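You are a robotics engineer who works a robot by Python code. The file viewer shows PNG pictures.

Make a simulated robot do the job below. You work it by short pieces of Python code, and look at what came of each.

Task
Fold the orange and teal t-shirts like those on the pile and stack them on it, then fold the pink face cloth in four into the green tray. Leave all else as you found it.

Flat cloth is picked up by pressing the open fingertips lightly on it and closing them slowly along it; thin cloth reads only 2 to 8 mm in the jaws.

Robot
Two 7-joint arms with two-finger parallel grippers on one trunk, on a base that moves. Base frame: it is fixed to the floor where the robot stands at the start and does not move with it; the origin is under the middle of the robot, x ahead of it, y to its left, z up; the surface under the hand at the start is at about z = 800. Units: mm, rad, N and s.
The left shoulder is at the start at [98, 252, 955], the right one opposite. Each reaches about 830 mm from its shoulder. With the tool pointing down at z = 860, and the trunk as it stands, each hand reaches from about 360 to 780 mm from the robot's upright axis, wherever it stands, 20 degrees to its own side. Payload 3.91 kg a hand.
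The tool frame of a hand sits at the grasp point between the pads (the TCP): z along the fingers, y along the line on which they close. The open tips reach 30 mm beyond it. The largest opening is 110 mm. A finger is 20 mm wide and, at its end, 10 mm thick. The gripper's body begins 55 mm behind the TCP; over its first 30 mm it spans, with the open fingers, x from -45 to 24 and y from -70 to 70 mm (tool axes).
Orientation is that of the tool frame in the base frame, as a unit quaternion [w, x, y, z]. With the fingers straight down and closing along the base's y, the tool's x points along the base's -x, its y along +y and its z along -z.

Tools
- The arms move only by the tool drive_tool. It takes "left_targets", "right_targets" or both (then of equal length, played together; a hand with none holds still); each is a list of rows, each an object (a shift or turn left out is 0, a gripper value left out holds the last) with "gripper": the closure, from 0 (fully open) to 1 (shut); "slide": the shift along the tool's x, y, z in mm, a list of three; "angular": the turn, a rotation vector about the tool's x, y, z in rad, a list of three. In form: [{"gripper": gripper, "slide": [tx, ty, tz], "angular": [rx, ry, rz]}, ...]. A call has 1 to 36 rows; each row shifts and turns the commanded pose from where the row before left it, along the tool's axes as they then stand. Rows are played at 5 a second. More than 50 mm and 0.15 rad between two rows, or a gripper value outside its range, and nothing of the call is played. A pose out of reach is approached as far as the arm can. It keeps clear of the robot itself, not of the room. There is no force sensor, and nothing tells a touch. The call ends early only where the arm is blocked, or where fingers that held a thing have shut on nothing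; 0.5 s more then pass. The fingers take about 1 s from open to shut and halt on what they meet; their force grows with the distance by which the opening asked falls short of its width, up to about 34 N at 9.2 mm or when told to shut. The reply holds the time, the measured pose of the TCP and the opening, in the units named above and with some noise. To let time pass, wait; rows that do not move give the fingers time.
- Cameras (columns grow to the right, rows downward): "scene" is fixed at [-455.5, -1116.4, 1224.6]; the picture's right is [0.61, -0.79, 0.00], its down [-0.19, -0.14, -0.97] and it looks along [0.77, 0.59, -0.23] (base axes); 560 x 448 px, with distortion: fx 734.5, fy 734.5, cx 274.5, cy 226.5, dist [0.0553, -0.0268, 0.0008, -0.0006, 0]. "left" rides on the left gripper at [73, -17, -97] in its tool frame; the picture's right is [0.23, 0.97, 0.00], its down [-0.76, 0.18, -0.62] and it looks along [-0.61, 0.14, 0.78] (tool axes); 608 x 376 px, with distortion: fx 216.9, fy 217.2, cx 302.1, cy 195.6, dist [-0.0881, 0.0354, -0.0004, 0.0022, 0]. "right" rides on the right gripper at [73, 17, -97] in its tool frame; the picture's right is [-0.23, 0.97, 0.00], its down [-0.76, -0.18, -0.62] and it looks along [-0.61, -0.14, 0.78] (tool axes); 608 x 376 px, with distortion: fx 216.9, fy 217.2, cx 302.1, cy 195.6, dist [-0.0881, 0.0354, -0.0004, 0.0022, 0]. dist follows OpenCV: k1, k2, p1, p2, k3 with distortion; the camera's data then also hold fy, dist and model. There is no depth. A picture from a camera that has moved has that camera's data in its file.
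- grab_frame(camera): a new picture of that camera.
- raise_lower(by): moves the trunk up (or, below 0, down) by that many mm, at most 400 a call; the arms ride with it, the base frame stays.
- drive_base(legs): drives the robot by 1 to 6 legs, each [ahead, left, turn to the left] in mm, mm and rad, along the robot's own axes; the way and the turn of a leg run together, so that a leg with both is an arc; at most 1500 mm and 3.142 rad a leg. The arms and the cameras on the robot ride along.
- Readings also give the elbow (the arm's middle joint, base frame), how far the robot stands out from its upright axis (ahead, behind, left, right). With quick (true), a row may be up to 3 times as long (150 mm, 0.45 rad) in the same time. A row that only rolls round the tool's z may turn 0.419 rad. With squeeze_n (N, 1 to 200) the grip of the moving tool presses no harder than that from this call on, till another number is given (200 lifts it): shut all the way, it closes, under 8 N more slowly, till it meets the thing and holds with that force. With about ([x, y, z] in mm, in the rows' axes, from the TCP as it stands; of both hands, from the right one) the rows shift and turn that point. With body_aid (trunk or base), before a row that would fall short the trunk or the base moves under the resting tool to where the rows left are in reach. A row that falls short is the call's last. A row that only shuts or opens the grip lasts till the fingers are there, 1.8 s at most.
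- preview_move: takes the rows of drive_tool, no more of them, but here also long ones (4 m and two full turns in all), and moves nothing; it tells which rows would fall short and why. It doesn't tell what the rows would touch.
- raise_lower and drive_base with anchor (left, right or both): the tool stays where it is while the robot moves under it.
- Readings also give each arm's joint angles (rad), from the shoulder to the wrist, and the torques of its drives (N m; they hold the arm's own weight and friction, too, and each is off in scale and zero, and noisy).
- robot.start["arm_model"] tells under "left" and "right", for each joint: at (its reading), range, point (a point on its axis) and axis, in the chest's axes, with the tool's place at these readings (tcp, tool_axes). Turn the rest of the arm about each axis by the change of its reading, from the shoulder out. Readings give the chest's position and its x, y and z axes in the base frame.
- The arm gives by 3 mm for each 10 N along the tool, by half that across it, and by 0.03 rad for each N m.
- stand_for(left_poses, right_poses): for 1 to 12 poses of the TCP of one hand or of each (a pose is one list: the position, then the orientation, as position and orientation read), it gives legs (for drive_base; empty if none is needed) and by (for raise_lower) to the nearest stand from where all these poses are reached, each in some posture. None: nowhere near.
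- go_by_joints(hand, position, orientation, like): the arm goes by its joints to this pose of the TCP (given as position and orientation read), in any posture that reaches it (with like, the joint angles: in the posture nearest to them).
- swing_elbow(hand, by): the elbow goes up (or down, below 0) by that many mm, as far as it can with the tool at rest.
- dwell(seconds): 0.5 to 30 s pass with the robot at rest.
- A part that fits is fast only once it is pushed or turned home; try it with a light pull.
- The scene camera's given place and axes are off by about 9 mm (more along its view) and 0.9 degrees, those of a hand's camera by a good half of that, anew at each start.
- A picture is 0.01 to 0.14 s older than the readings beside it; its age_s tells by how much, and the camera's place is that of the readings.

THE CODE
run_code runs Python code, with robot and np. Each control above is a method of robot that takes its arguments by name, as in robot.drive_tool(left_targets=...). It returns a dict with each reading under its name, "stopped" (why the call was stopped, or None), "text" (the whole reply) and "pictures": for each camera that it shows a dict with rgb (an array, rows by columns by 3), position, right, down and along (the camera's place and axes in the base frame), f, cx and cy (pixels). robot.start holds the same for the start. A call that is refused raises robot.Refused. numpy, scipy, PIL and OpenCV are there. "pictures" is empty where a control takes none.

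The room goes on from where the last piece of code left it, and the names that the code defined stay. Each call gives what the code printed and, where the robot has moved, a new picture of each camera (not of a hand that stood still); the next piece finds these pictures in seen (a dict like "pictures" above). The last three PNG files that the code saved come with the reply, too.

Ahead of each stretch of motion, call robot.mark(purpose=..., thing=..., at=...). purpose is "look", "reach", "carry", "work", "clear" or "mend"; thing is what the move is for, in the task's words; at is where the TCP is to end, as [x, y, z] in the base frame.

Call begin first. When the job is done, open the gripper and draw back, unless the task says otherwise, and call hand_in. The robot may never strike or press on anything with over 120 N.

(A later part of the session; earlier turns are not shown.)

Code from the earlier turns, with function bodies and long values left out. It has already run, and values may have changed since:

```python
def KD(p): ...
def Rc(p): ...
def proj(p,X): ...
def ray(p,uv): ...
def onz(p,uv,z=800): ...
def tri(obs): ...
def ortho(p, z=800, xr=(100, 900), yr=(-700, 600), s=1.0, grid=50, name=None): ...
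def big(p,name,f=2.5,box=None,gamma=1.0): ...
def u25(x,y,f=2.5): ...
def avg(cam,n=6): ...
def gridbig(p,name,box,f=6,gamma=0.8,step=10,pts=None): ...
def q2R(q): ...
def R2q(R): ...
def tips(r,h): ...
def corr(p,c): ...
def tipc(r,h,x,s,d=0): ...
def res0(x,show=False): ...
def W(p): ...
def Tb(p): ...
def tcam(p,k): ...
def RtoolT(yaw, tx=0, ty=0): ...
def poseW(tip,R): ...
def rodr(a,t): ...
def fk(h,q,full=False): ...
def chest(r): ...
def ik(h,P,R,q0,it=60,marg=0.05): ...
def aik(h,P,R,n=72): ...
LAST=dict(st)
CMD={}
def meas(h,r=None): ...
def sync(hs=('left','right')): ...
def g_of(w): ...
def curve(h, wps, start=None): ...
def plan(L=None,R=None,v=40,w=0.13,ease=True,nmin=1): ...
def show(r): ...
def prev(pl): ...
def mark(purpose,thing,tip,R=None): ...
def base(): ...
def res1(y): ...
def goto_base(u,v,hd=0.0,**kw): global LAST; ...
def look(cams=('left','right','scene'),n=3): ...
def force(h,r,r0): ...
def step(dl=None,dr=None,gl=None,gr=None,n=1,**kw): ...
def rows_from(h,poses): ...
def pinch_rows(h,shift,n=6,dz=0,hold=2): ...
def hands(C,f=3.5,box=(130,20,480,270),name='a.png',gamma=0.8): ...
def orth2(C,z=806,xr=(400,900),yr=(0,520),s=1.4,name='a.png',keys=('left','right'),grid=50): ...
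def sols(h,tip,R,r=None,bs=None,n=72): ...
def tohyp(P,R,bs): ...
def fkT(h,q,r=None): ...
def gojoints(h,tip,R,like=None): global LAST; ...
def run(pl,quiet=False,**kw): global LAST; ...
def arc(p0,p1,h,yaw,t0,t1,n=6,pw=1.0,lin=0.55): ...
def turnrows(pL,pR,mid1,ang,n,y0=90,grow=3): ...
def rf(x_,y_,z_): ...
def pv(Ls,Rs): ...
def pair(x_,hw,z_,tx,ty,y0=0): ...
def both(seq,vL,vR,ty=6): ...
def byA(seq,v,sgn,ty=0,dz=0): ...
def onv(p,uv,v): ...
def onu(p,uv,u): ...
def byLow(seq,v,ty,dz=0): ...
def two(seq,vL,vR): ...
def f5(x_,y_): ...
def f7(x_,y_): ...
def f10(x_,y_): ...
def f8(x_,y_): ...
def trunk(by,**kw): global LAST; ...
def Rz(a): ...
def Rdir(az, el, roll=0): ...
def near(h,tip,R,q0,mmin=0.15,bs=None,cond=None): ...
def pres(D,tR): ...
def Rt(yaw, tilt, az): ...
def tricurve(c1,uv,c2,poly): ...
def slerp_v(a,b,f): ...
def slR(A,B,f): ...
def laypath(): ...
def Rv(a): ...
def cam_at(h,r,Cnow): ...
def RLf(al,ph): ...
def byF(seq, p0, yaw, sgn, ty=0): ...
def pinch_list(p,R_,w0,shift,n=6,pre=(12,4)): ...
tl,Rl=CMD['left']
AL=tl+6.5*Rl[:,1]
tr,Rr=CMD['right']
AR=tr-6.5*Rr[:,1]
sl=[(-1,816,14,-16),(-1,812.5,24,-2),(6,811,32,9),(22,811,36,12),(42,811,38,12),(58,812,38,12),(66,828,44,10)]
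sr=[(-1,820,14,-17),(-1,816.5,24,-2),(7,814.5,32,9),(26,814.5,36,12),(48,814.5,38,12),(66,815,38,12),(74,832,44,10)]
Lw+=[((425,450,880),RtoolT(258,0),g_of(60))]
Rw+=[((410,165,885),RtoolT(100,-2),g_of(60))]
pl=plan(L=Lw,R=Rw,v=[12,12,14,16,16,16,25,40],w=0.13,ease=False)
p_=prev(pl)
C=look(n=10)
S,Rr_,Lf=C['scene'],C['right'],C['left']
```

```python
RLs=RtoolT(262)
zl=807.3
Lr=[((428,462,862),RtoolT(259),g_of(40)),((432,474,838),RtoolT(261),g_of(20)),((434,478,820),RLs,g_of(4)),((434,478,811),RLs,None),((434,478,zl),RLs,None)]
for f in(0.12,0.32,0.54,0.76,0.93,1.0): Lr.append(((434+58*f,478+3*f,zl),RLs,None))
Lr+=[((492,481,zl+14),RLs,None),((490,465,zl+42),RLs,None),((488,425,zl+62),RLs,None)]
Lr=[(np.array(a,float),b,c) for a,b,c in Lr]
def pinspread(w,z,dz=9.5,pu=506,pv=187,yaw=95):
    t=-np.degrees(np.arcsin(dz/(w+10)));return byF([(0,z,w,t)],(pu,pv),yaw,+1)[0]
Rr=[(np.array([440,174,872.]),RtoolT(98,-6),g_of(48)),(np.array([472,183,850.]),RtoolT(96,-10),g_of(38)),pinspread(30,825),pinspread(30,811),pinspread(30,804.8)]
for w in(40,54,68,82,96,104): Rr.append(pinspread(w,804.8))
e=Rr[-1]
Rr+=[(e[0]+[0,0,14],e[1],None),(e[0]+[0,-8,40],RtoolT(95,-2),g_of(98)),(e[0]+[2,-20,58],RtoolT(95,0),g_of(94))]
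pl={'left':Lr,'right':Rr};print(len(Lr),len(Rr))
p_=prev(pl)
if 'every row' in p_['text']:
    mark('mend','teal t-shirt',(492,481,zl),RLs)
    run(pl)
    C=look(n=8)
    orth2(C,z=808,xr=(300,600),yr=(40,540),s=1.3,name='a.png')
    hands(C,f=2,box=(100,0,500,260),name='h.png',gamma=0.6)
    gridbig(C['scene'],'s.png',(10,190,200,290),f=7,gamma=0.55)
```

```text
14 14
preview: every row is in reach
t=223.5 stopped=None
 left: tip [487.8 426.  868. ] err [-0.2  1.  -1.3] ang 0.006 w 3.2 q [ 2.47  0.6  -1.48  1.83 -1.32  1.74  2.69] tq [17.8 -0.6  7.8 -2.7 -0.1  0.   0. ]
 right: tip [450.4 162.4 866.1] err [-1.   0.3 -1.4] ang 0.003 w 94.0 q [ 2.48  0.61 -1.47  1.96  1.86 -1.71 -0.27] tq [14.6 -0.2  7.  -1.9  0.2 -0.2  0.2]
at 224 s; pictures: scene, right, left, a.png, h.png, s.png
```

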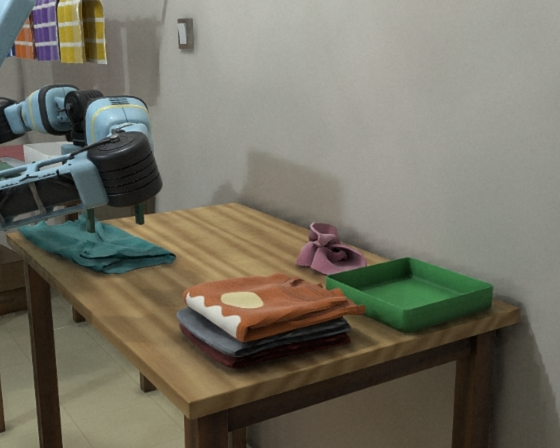

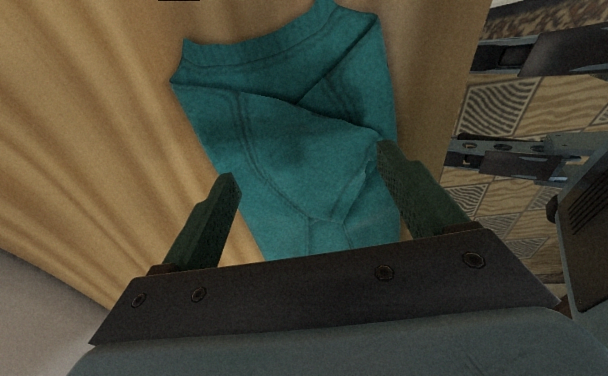

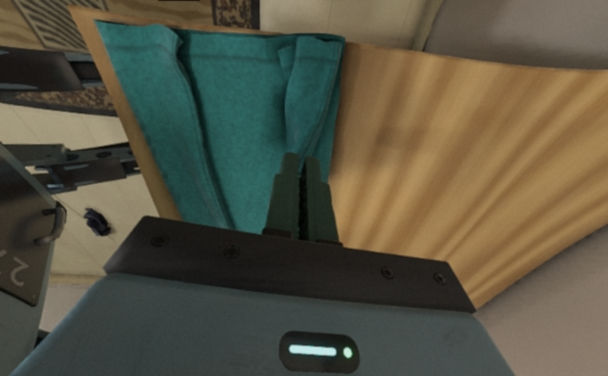

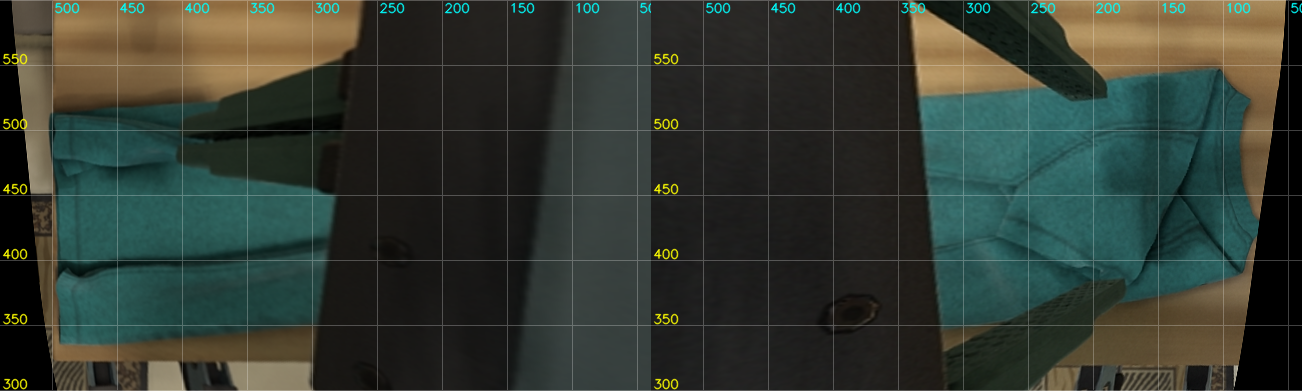

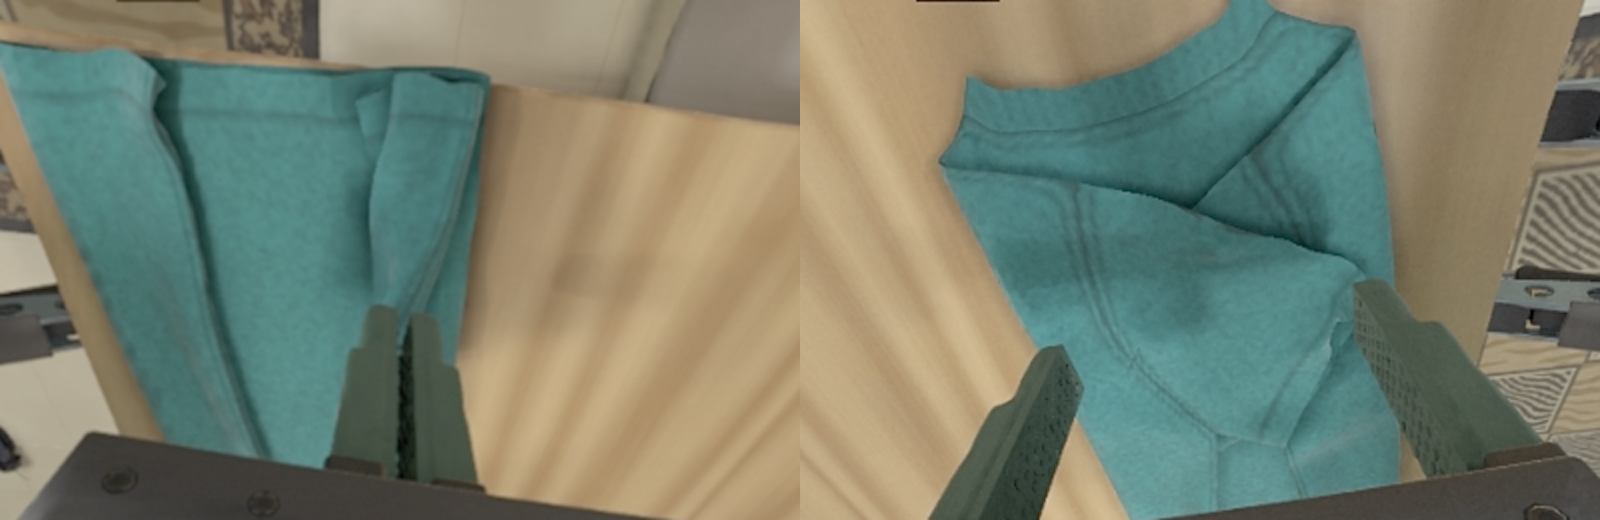

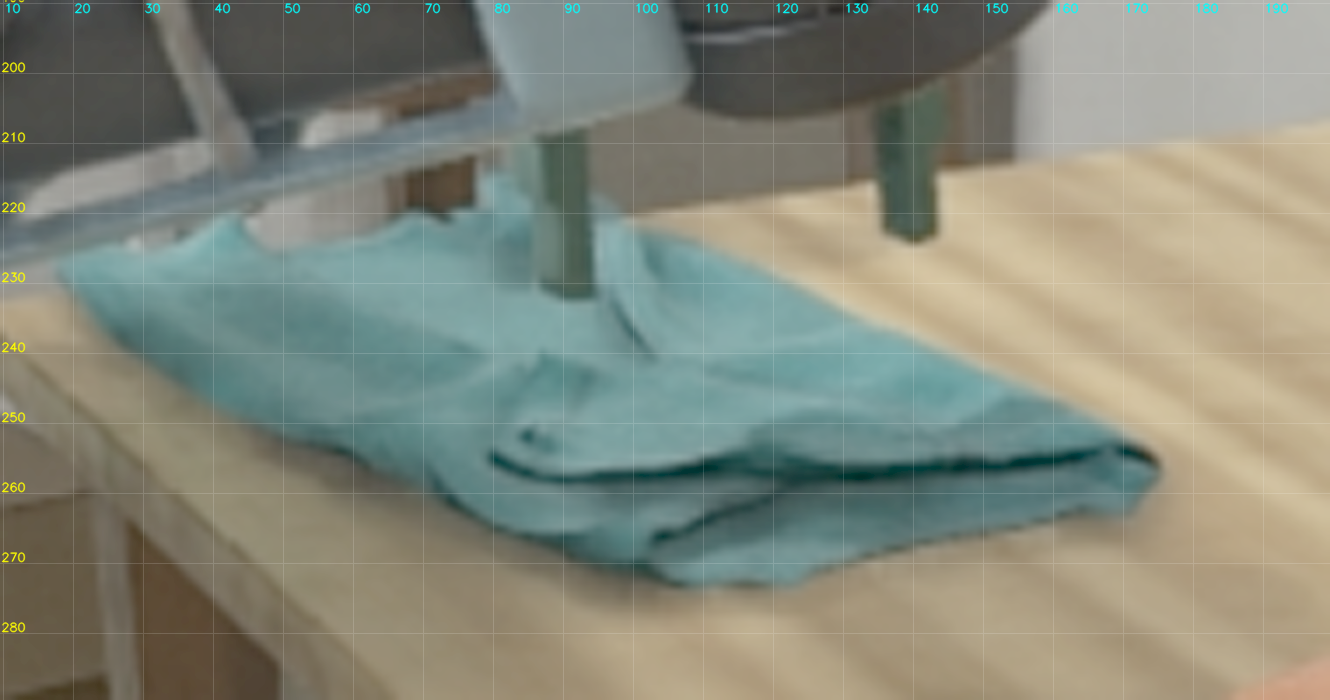

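```python
RRs=RtoolT(95.8);pRs=np.array([459,150,802.0])
Lw=[((496,365,852),RLs,None),((497,338,826),RLs,None),((495,342,813.5),RLs,None),((486,390,812.8),RLs,None),((472,440,812.8),RLs,None),((461,480,813),RLs,None),((452,503,815),RLs,None),((442,495,845),RLs,g_of(35)),((433,445,862),RLs,g_of(94))]
Rw=[(pRs+[-2,3,30],RRs,None),(pRs+[0,0,5],RRs,None),(pRs,RRs,None)]+[(pRs,RRs,None)]*6
pl=plan(L=Lw,R=Rw,v=[35,25,14,22,22,20,20,25,30],ease=False);print(len(pl['left']))
for e in pl['right']: e[0][2]=max(e[0][2],802.0)
p_=prev(pl)
if 'every row' in p_['text']:
    mark('mend','teal t-shirt',(452,503,815),RLs)
    run(pl)
    C=look(n=8)
    ortho(C['left'],z=808,xr=(300,600),yr=(250,540),s=2.5,name='a.png')
    gridbig(C['left'],'l.png',(130,20,400,250),f=4,gamma=0.55)
    gridbig(C['scene'],'s.png',(10,190,200,290),f=7,gamma=0.55)
```

```text
16
preview: every row is in reach
t=227.8 stopped=None
 left: tip [433.7 445.5 861.4] err [ 0.7  0.5 -0.6] ang 0.004 w 94.3 q [ 2.48  0.72 -1.47  2.06 -1.27  1.72  2.8 ] tq [15.7 -1.6  7.  -3.4 -0.1  0.2  0. ]
 right: tip [458.7 149.9 803.8] err [-0.3 -0.1  1.8] ang 0.005 w 94.0 q [ 2.39  0.66 -1.55  2.01  1.73 -1.63 -0.31] tq [13.1 -0.1  5.1 -0.8 -0.1  0.   0.1]
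at 228 s; pictures: scene, right, left, a.png, l.png, s.png
```

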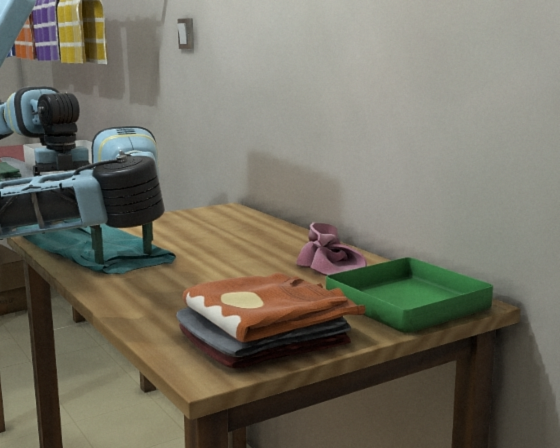

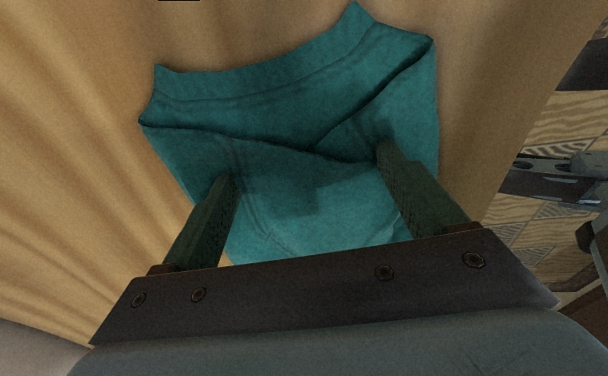

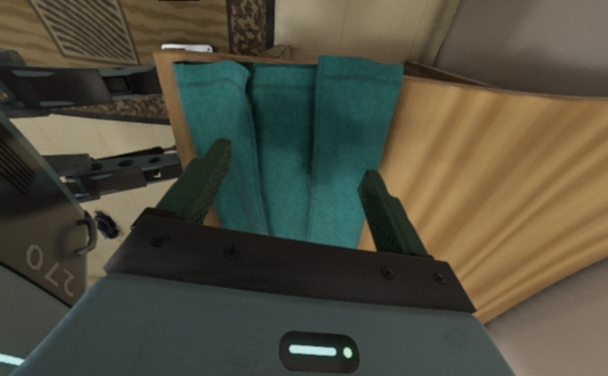

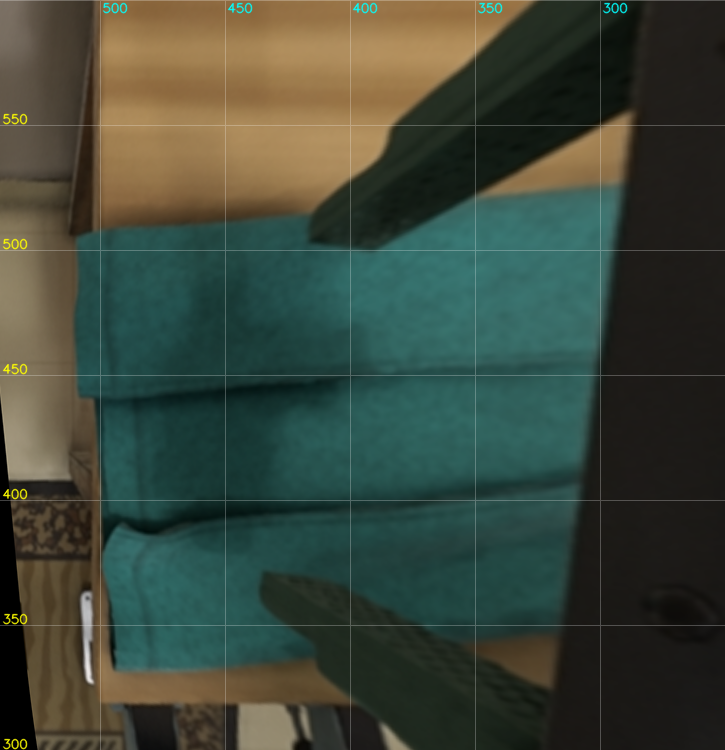

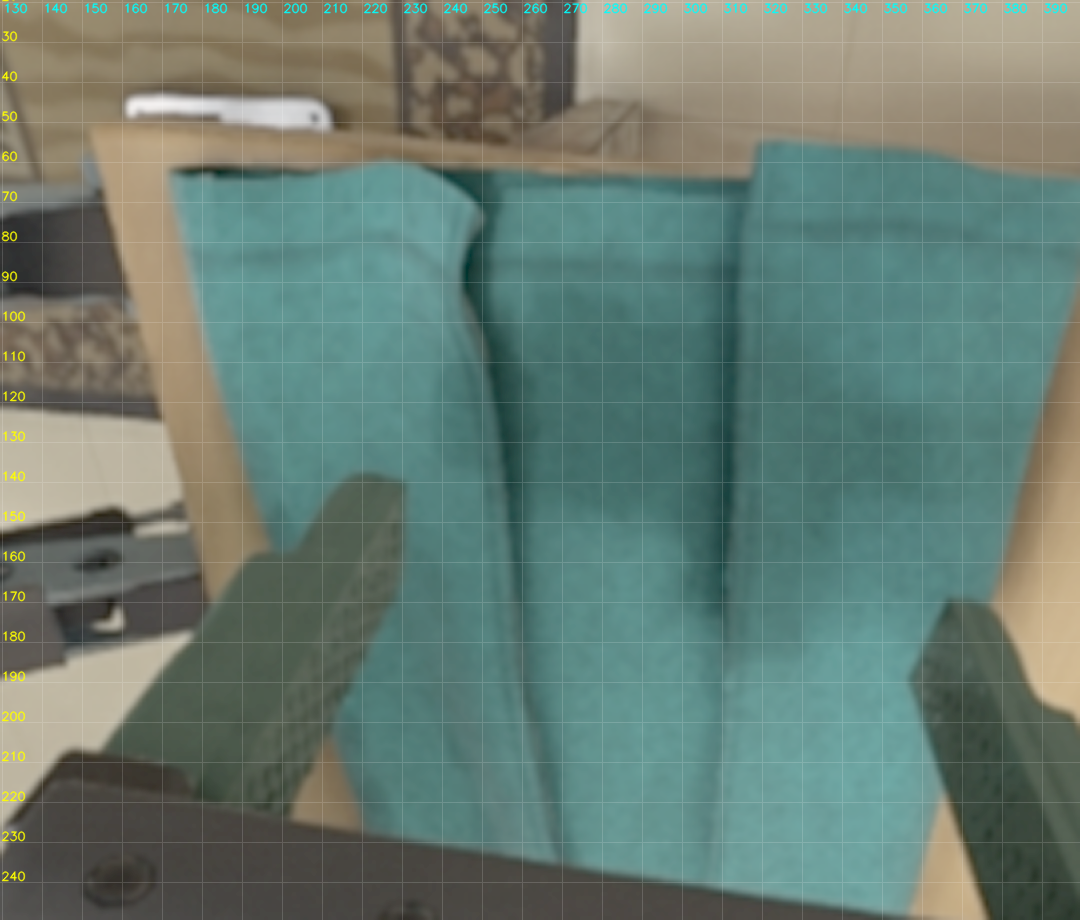

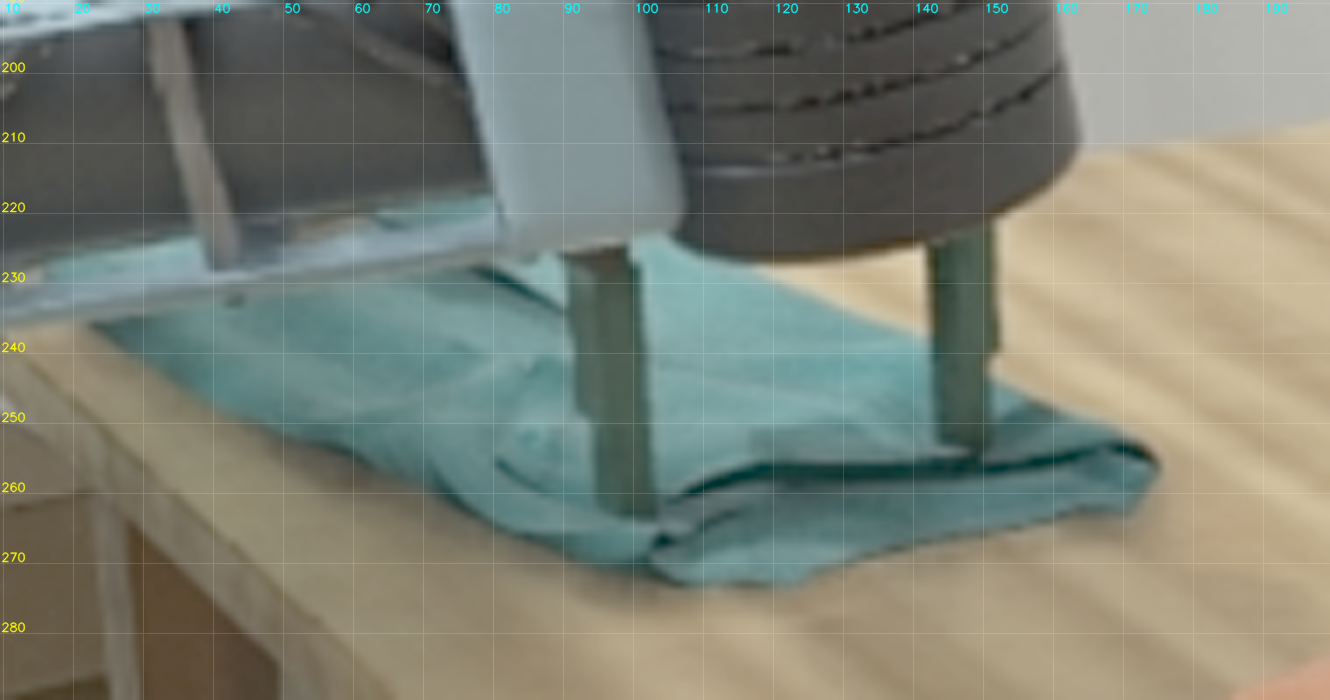

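```python
pLs=np.array([427,432,804.3]);ang=-96.3;n=18
m0=(pLs+pRs)/2;half=np.linalg.norm((pLs-pRs)[:2])/2
m1=np.array([350+half,278]);print(m0,half,m1)
Lr=[(np.array([429,437,838.]),RLs,None),(pLs+[0,0,12],RLs,None),(pLs+[0,0,3],RLs,None),(pLs,RLs,None)];Rr=[(pRs,RRs,None)]*4
wt=np.ones(n);wt[0]=wt[-1]=0.5
for f in np.cumsum(wt)/wt.sum():
    m=m0.copy();m[:2]+=(m1-m0[:2])*f
    for lst,p,y0 in((Lr,pLs,262),(Rr,pRs,95.8)):
        d=p-m0;d[:2]*=1+1.5*f/half
        lst.append((m+Rz(ang*f)@d,RtoolT(y0+ang*f),None))
pl={'left':Lr,'right':Rr};print(Lr[-1][0],Rr[-1][0])
p_=prev(pl)
if 'every row' in p_['text']:
    mark('work','teal t-shirt',Rr[-1][0],Rr[-1][1])
    run(pl)
    C=look(n=6)
    orth2(C,z=808,xr=(220,760),yr=(130,430),s=1.6,name='a.png')
    gridbig(C['scene'],'s.png',(0,190,230,300),f=6,gamma=0.55)
```

```text
[443.   291.   803.15] 141.90489773083945 [491.905 278.   ]
[635.309 278.435 804.3  ] [348.501 277.565 802.   ]
preview: every row is in reach
t=232.7 stopped=None
 left: tip [636.2 280.2 805.8] err [0.9 1.8 1.5] ang 0.005 w 94.3 q [ 2.33 -0.06 -1.54  0.8  -1.52  1.66  0.61] tq [19.7 -0.4  3.9 -1.8  0.  -0.1 -0. ]
 right: tip [347.8 277.6 804.3] err [-0.7  0.1  2.3] ang 0.008 w 93.6 q [ 2.51  0.28 -1.61  2.14  1.82 -1.46  1.85] tq [11.9  1.1  4.5 -1.4 -0.1  0.2  0.2]
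at 233 s; pictures: scene, right, left, a.png, s.png
```

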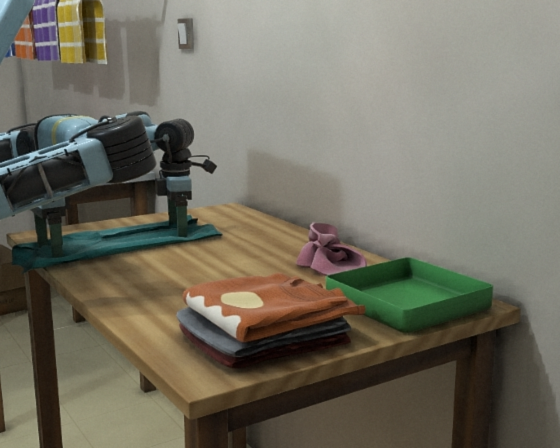

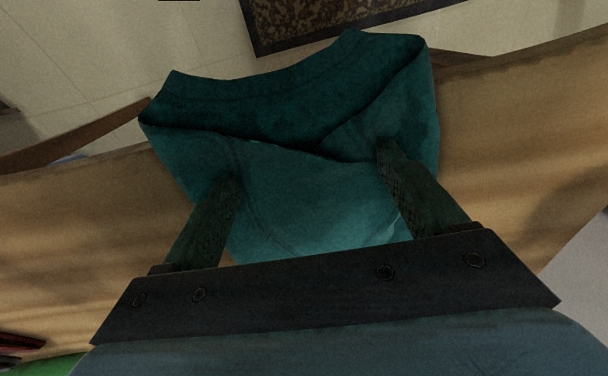

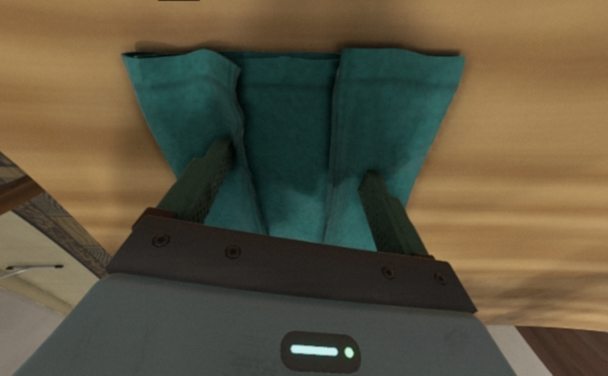

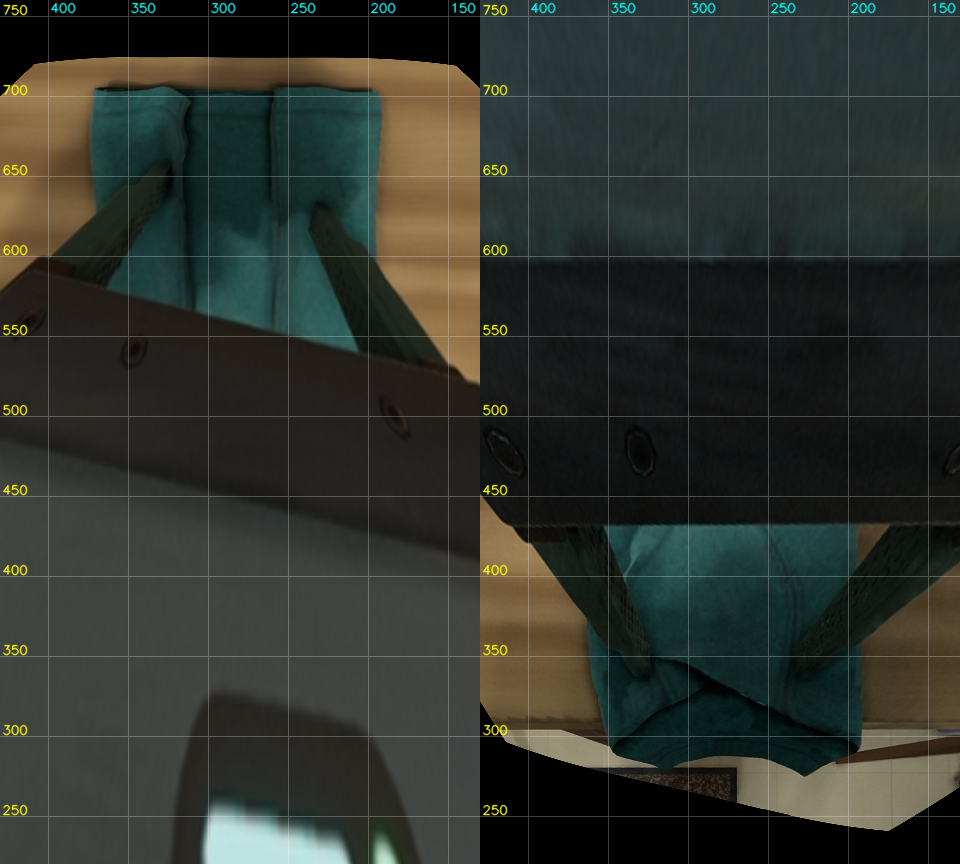

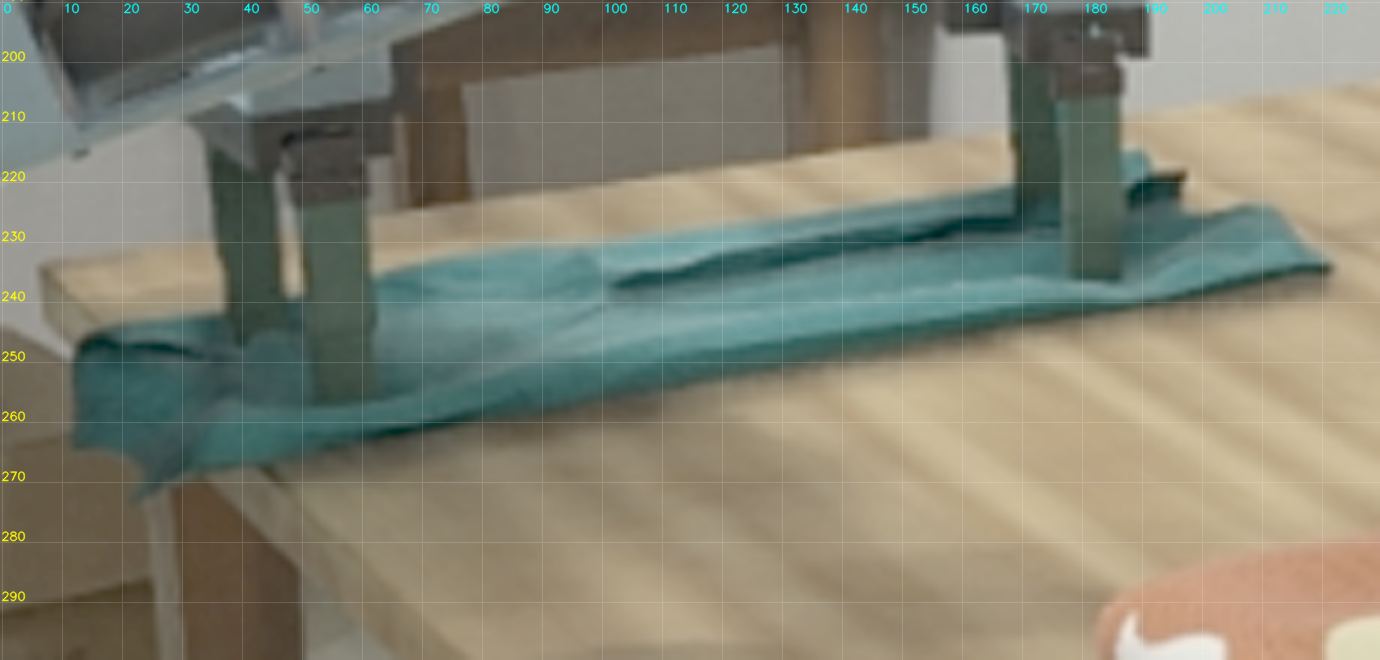

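```python
tl,Rl=CMD['left'];tr,Rr=CMD['right'];dd=np.array([-14,0,0.])
Lr=[(tl+dd*f,Rl,None) for f in(0.35,0.8,1,1)];Rr_=[(tr+dd*f,Rr,None) for f in(0.35,0.8,1,1)]
cl,cr=CMD['left'],CMD['right'];CMD['left']=(Lr[-1][0],Rl);CMD['right']=(Rr_[-1][0],Rr)
RLh=RtoolT(90,0,6);RRh=RtoolT(90,0,-6)
pLh=np.array([661,340,804.3]);pRh=np.array([661,224,801.8])
pl2=plan(L=[(tl+dd+[0,0,30],Rl,None),((632,330,858),RtoolT(135,0,2),g_of(70)),((655,342,850),RtoolT(98,0,5),g_of(46)),(pLh+[0,0,27],RLh,g_of(42))],
         R=[(tr+dd+[0,0,30],Rr,None),((450,235,865),RtoolT(40,0,-2),g_of(70)),((620,220,852),RtoolT(82,0,-5),g_of(46)),(pRh+[0,0,27],RRh,g_of(42))],v=[25,45,45,30])
CMD['left'],CMD['right']=cl,cr
pl={'left':Lr+pl2['left'],'right':Rr_+pl2['right']};print(len(pl['left']))
p_=prev(pl)
if 'every row' in p_['text']:
    run({'left':Lr,'right':Rr_},quiet=True)
    mark('reach','hem of the teal t-shirt',pLh,RLh)
    run(pl2)
    C=look(n=6)
    P={}
    for h,p in(('left',pLh),('right',pRh)):
        R_=CMD[h][1];P[h]=proj(C[h],np.array([[p[0],p[1],808]+R_@np.array([sx,sy,0]) for sx in(10,-10) for sy in(-31,-21,21,31)]))
    gridbig(C['left'],'l.png',(200,70,420,240),f=4,gamma=0.6,pts=P['left'])
    gridbig(C['right'],'r.png',(190,70,410,240),f=4,gamma=0.6,pts=P['right'])
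    orth2(C,z=808,xr=(220,760),yr=(130,430),s=1.6,name='a.png')
```

```text
19
preview: every row is in reach
t=237.3 stopped=None
 left: tip [661.7 341.1 829.4] err [ 0.7  1.1 -1.9] ang 0.008 w 42.5 q [ 2.34  0.11 -1.45  0.85 -1.51  1.66 -0.81] tq [23.9  0.5  5.6 -1.2  0.   0.   0. ]
 right: tip [660.2 223.9 827. ] err [-0.8 -0.1 -1.8] ang 0.006 w 43.2 q [ 2.34  0.15 -1.46  0.89  1.65 -1.66 -0.82] tq [20.7  0.3  6.   0.   0.2 -0.1  0.1]
at 237 s; pictures: scene, right, left, l.png, r.png, a.png
```

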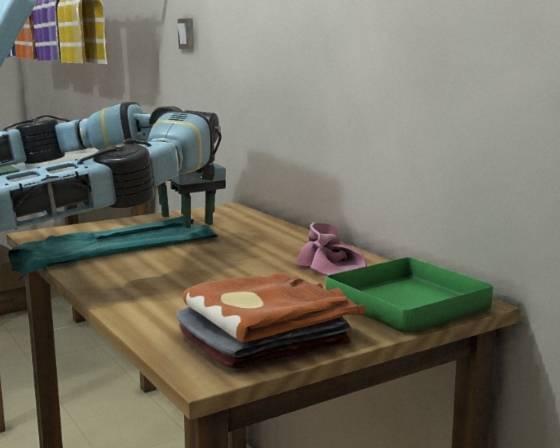

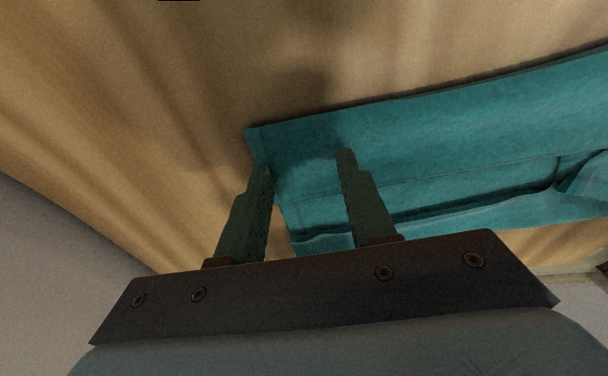

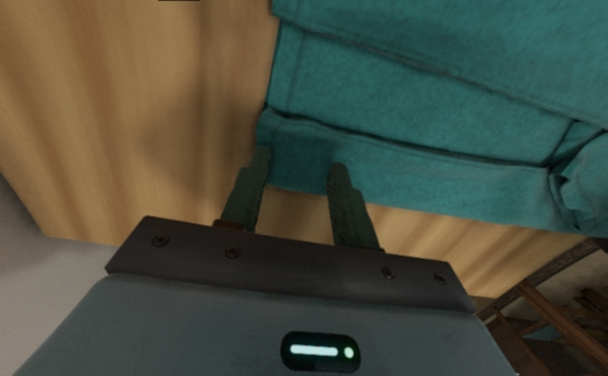

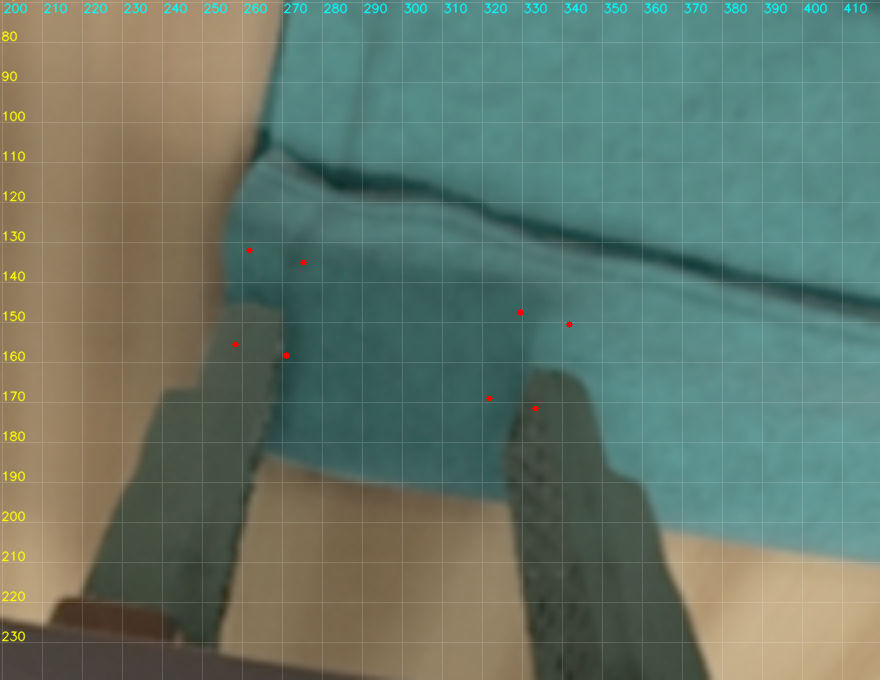

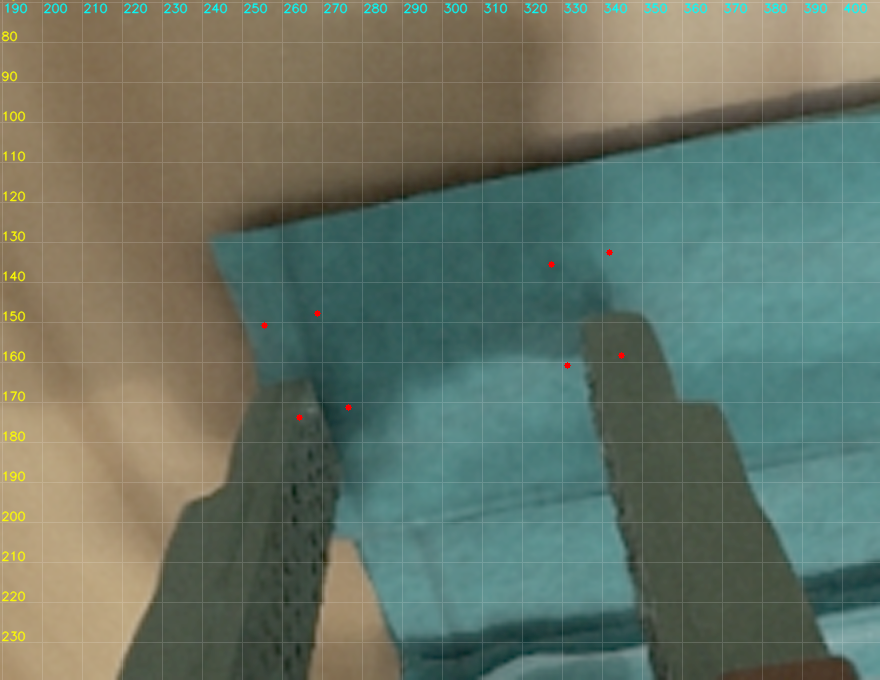

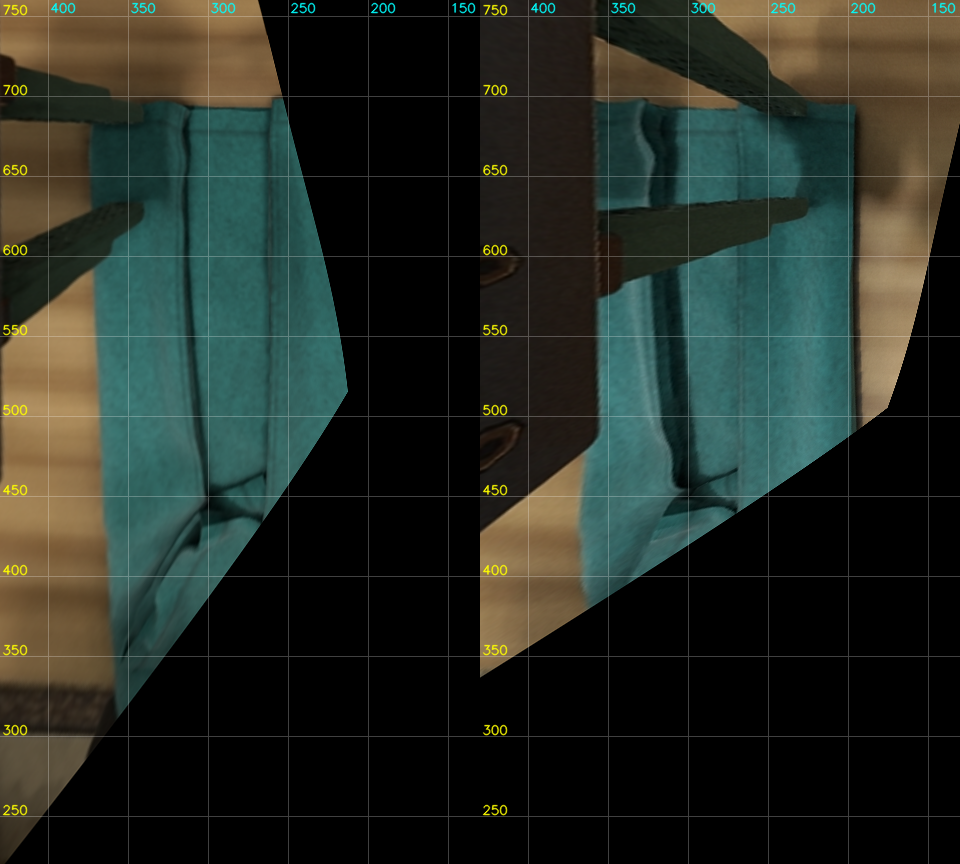

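```python
pLh=np.array([664,340,804.3]);pRh=np.array([664,224,801.8])
pl={'left':pinch_list(pLh,RLh,42.5,(-17.5,0,0),n=7,pre=(14,5)),'right':pinch_list(pRh,RRh,43,(-17.5,0,0),n=7,pre=(14,5))}
run(pl)
C=look(n=4);hands(C,f=3,box=(200,70,420,240),name='a.png',gamma=0.6)
```

```text
t=239.8 stopped=None
 left: tip [648.4 341.5 807.3] err [1.9 1.5 3. ] ang 0.010 w 7.9 q [ 2.29  0.17 -1.46  0.99 -1.52  1.62 -0.74] tq [17.5 -0.8  3.4 -1.2  0.3  0.6  0. ]
 right: tip [645.8 224.5 803.3] err [-0.7  0.5  1.5] ang 0.004 w 3.6 q [ 2.3   0.21 -1.49  1.03  1.65 -1.61 -0.74] tq [17.9  0.2  4.8  0.3  0.4 -0.3  0.2]
at 240 s; pictures: scene, right, left, a.png
```

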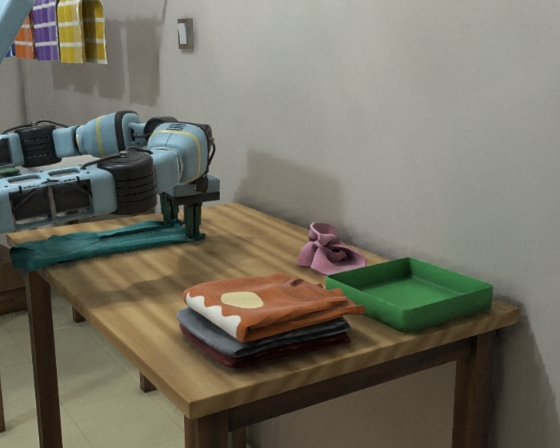

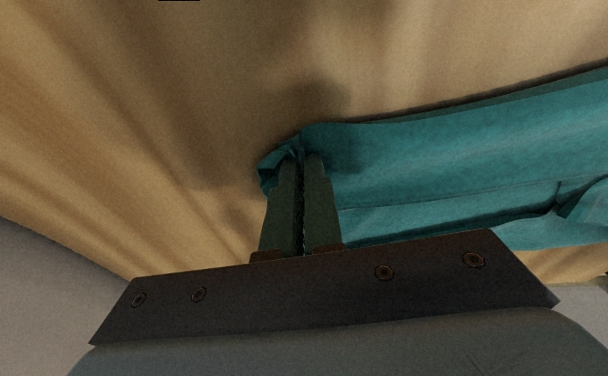

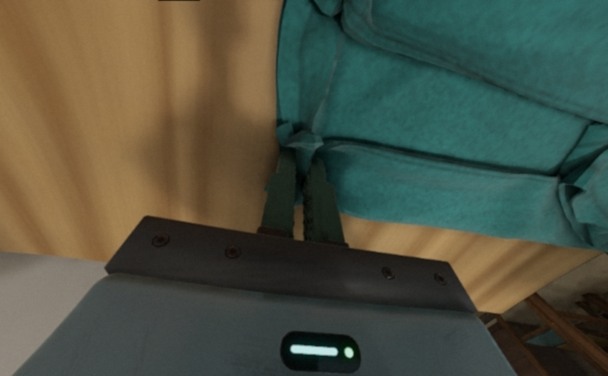

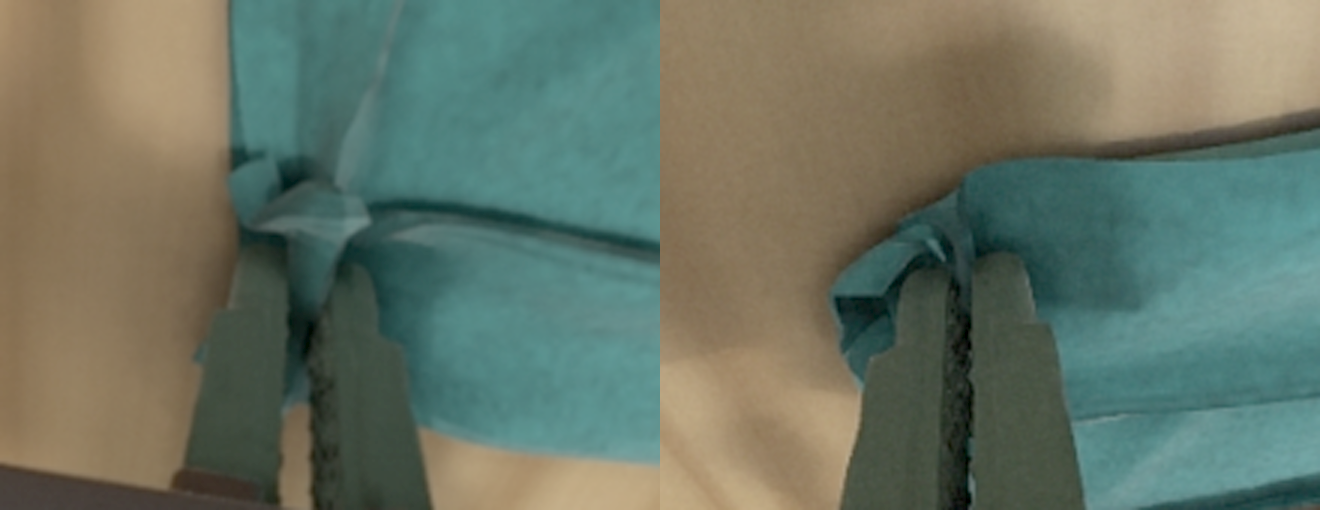

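```python
qL=np.array(LAST['left_joint angles']);qR=np.array(LAST['right_joint angles'])
for tx in(35,42):
    print(tx,near('left',(470,337,945),RtoolT(90,tx,6),qL,bs=(-314,278,0)),near('right',(470,221,945),RtoolT(90,tx,-6),qR,bs=(-314,278,0)))
seq=[(643,815,2,None),(622,840,9,None),(572,890,21,None),(520,930,32,None),(472,944,38,None)]
k=both(seq,339,223);pl=plan(**k,v=[14,25,30,30,30]);print(len(pl['left']))
p_=prev(pl)
if 'every row' in p_['text']:
    mark('work','teal t-shirt',(330,221,822),RtoolT(90,60,-6))
    r=run(pl)
    C=look(n=4);big(C['scene'],'s.png',2,gamma=0.7);hands(C,f=1.6,box=(100,0,608,280),name='h.png',gamma=0.6)
```

```text
35 (array([ 2.49 ,  0.115, -1.511,  0.836, -1.765,  1.282, -0.851]), np.float64(0.47722219626589535)) (array([ 2.492,  0.12 , -1.515,  0.842,  1.379, -1.281, -0.847]), np.float64(0.4753341959681503))
42 (array([ 2.443,  0.197, -1.465,  1.037, -1.945,  1.236, -0.722]), np.float64(0.5237742242694434)) (array([ 2.488,  0.204, -1.553,  1.042,  1.267, -1.193, -0.702]), np.float64(0.47943633000280794))
10
preview: every row is in reach
t=242.5 stopped=None
 left: tip [472.6 339.3 944.1] err [ 0.6  0.3 -1.4] ang 0.004 w 7.6 q [ 2.61  0.48 -1.38  2.19 -1.76  1.66  0.11] tq [14.8 -0.6  6.6 -4.7 -0.6  0.  -0. ]
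 right: tip [470.8 223.2 941.2] err [-1.2  0.2 -1.3] ang 0.000 w 3.2 q [ 2.63  0.53 -1.41  2.23  1.39 -1.63  0.1 ] tq [13.   0.4  6.1 -3.1 -0.5 -0.   0.1]
at 243 s; pictures: scene, right, left, s.png, h.png
```

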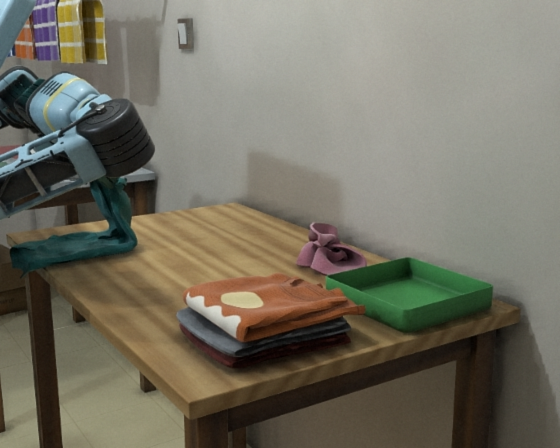

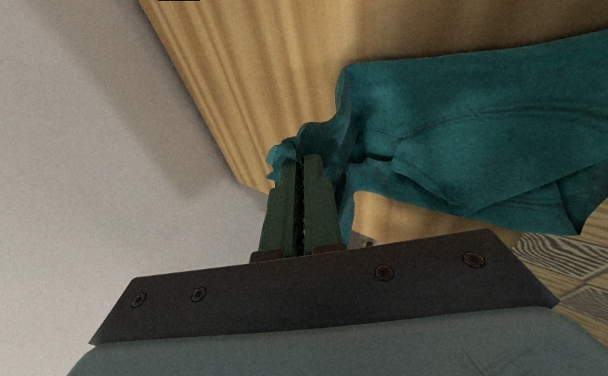

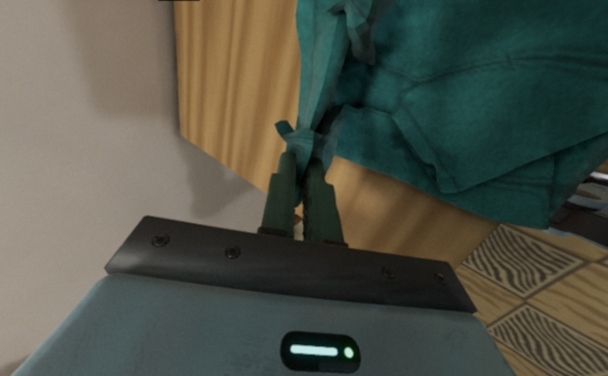

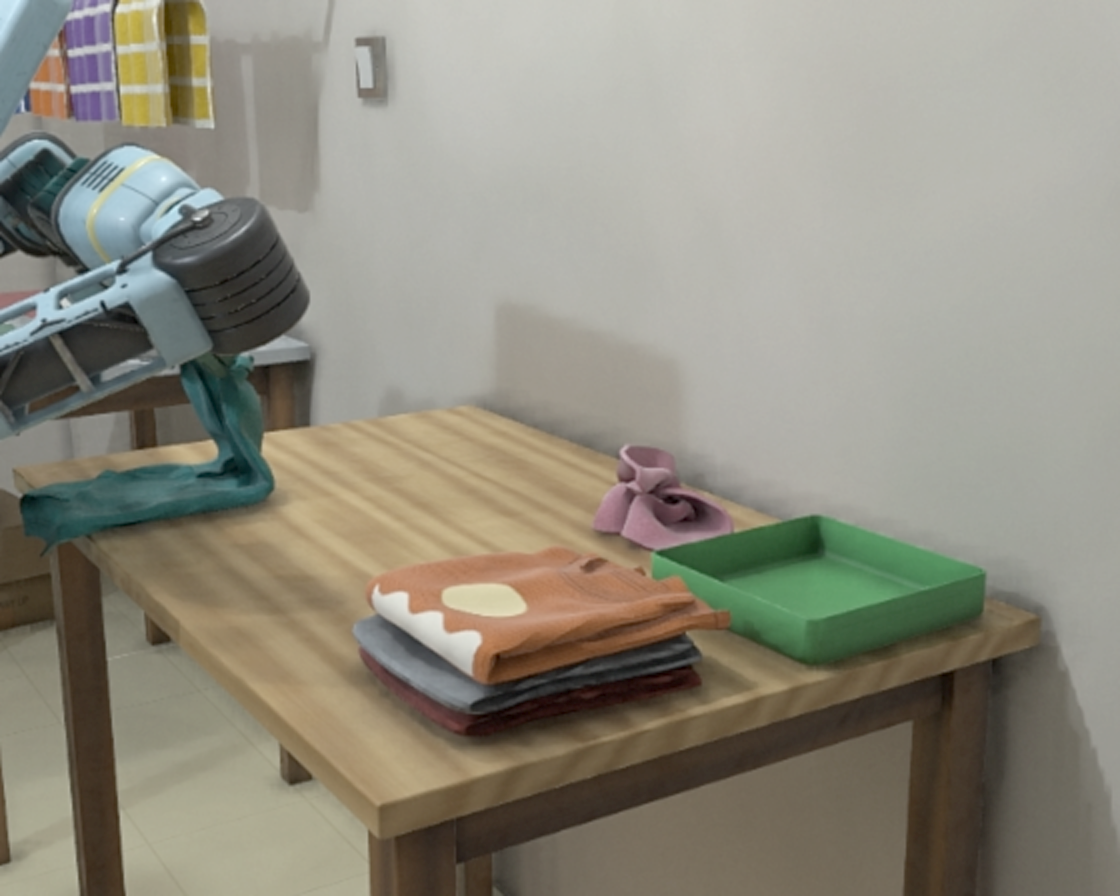

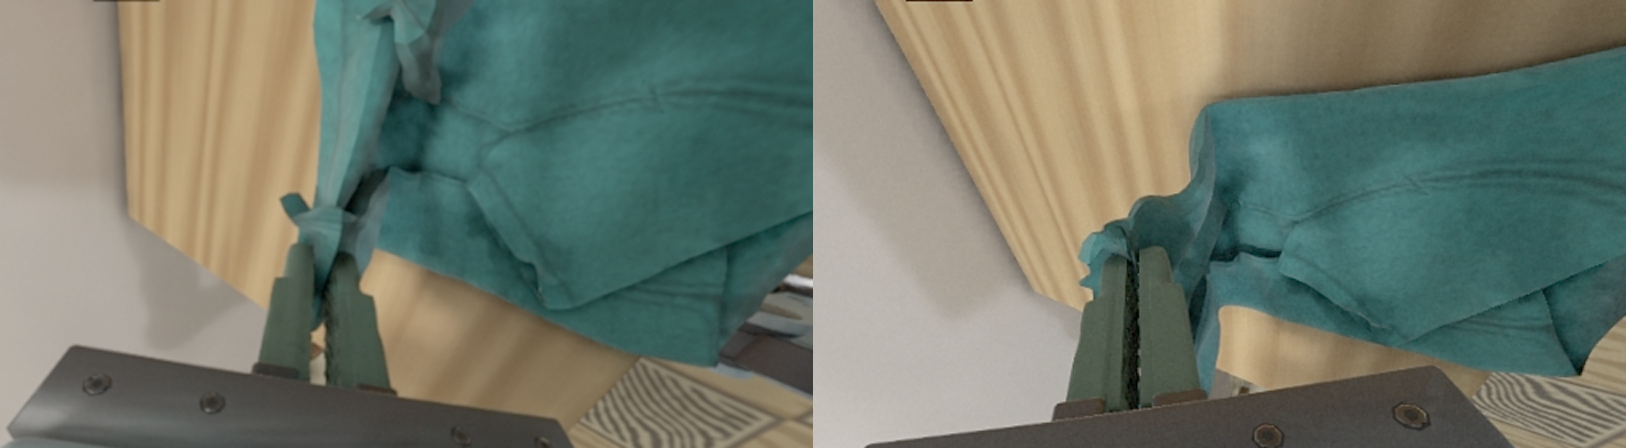

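```python
r=goto_base(-314,276,anchor='both')
C=look(n=6)
orth2(C,z=808,xr=(220,560),yr=(130,430),s=2,name='a.png')
gridbig(C['scene'],'s.png',(0,150,200,300),f=6,gamma=0.55)
```

```text
t=250.7 stopped=None
 left: tip [475.9 341.8 943.9] err [0. 0. 0.] ang 0.000 w 7.6 q [ 2.46  0.16 -1.45  0.93 -1.88  1.28 -0.8 ] tq [23.6 -0.3  5.9 -1.9 -0.4 -0.5  0. ]
 right: tip [474.3 225.9 940.8] err [0. 0. 0.] ang 0.000 w 3.2 q [ 2.47  0.15 -1.5   0.94  1.3  -1.26 -0.78] tq [21.1  1.8  6.  -0.6 -0.3  0.4  0.1]
base [-308.117  277.507    0.002]
at 251 s; pictures: scene, right, left, a.png, s.png
```

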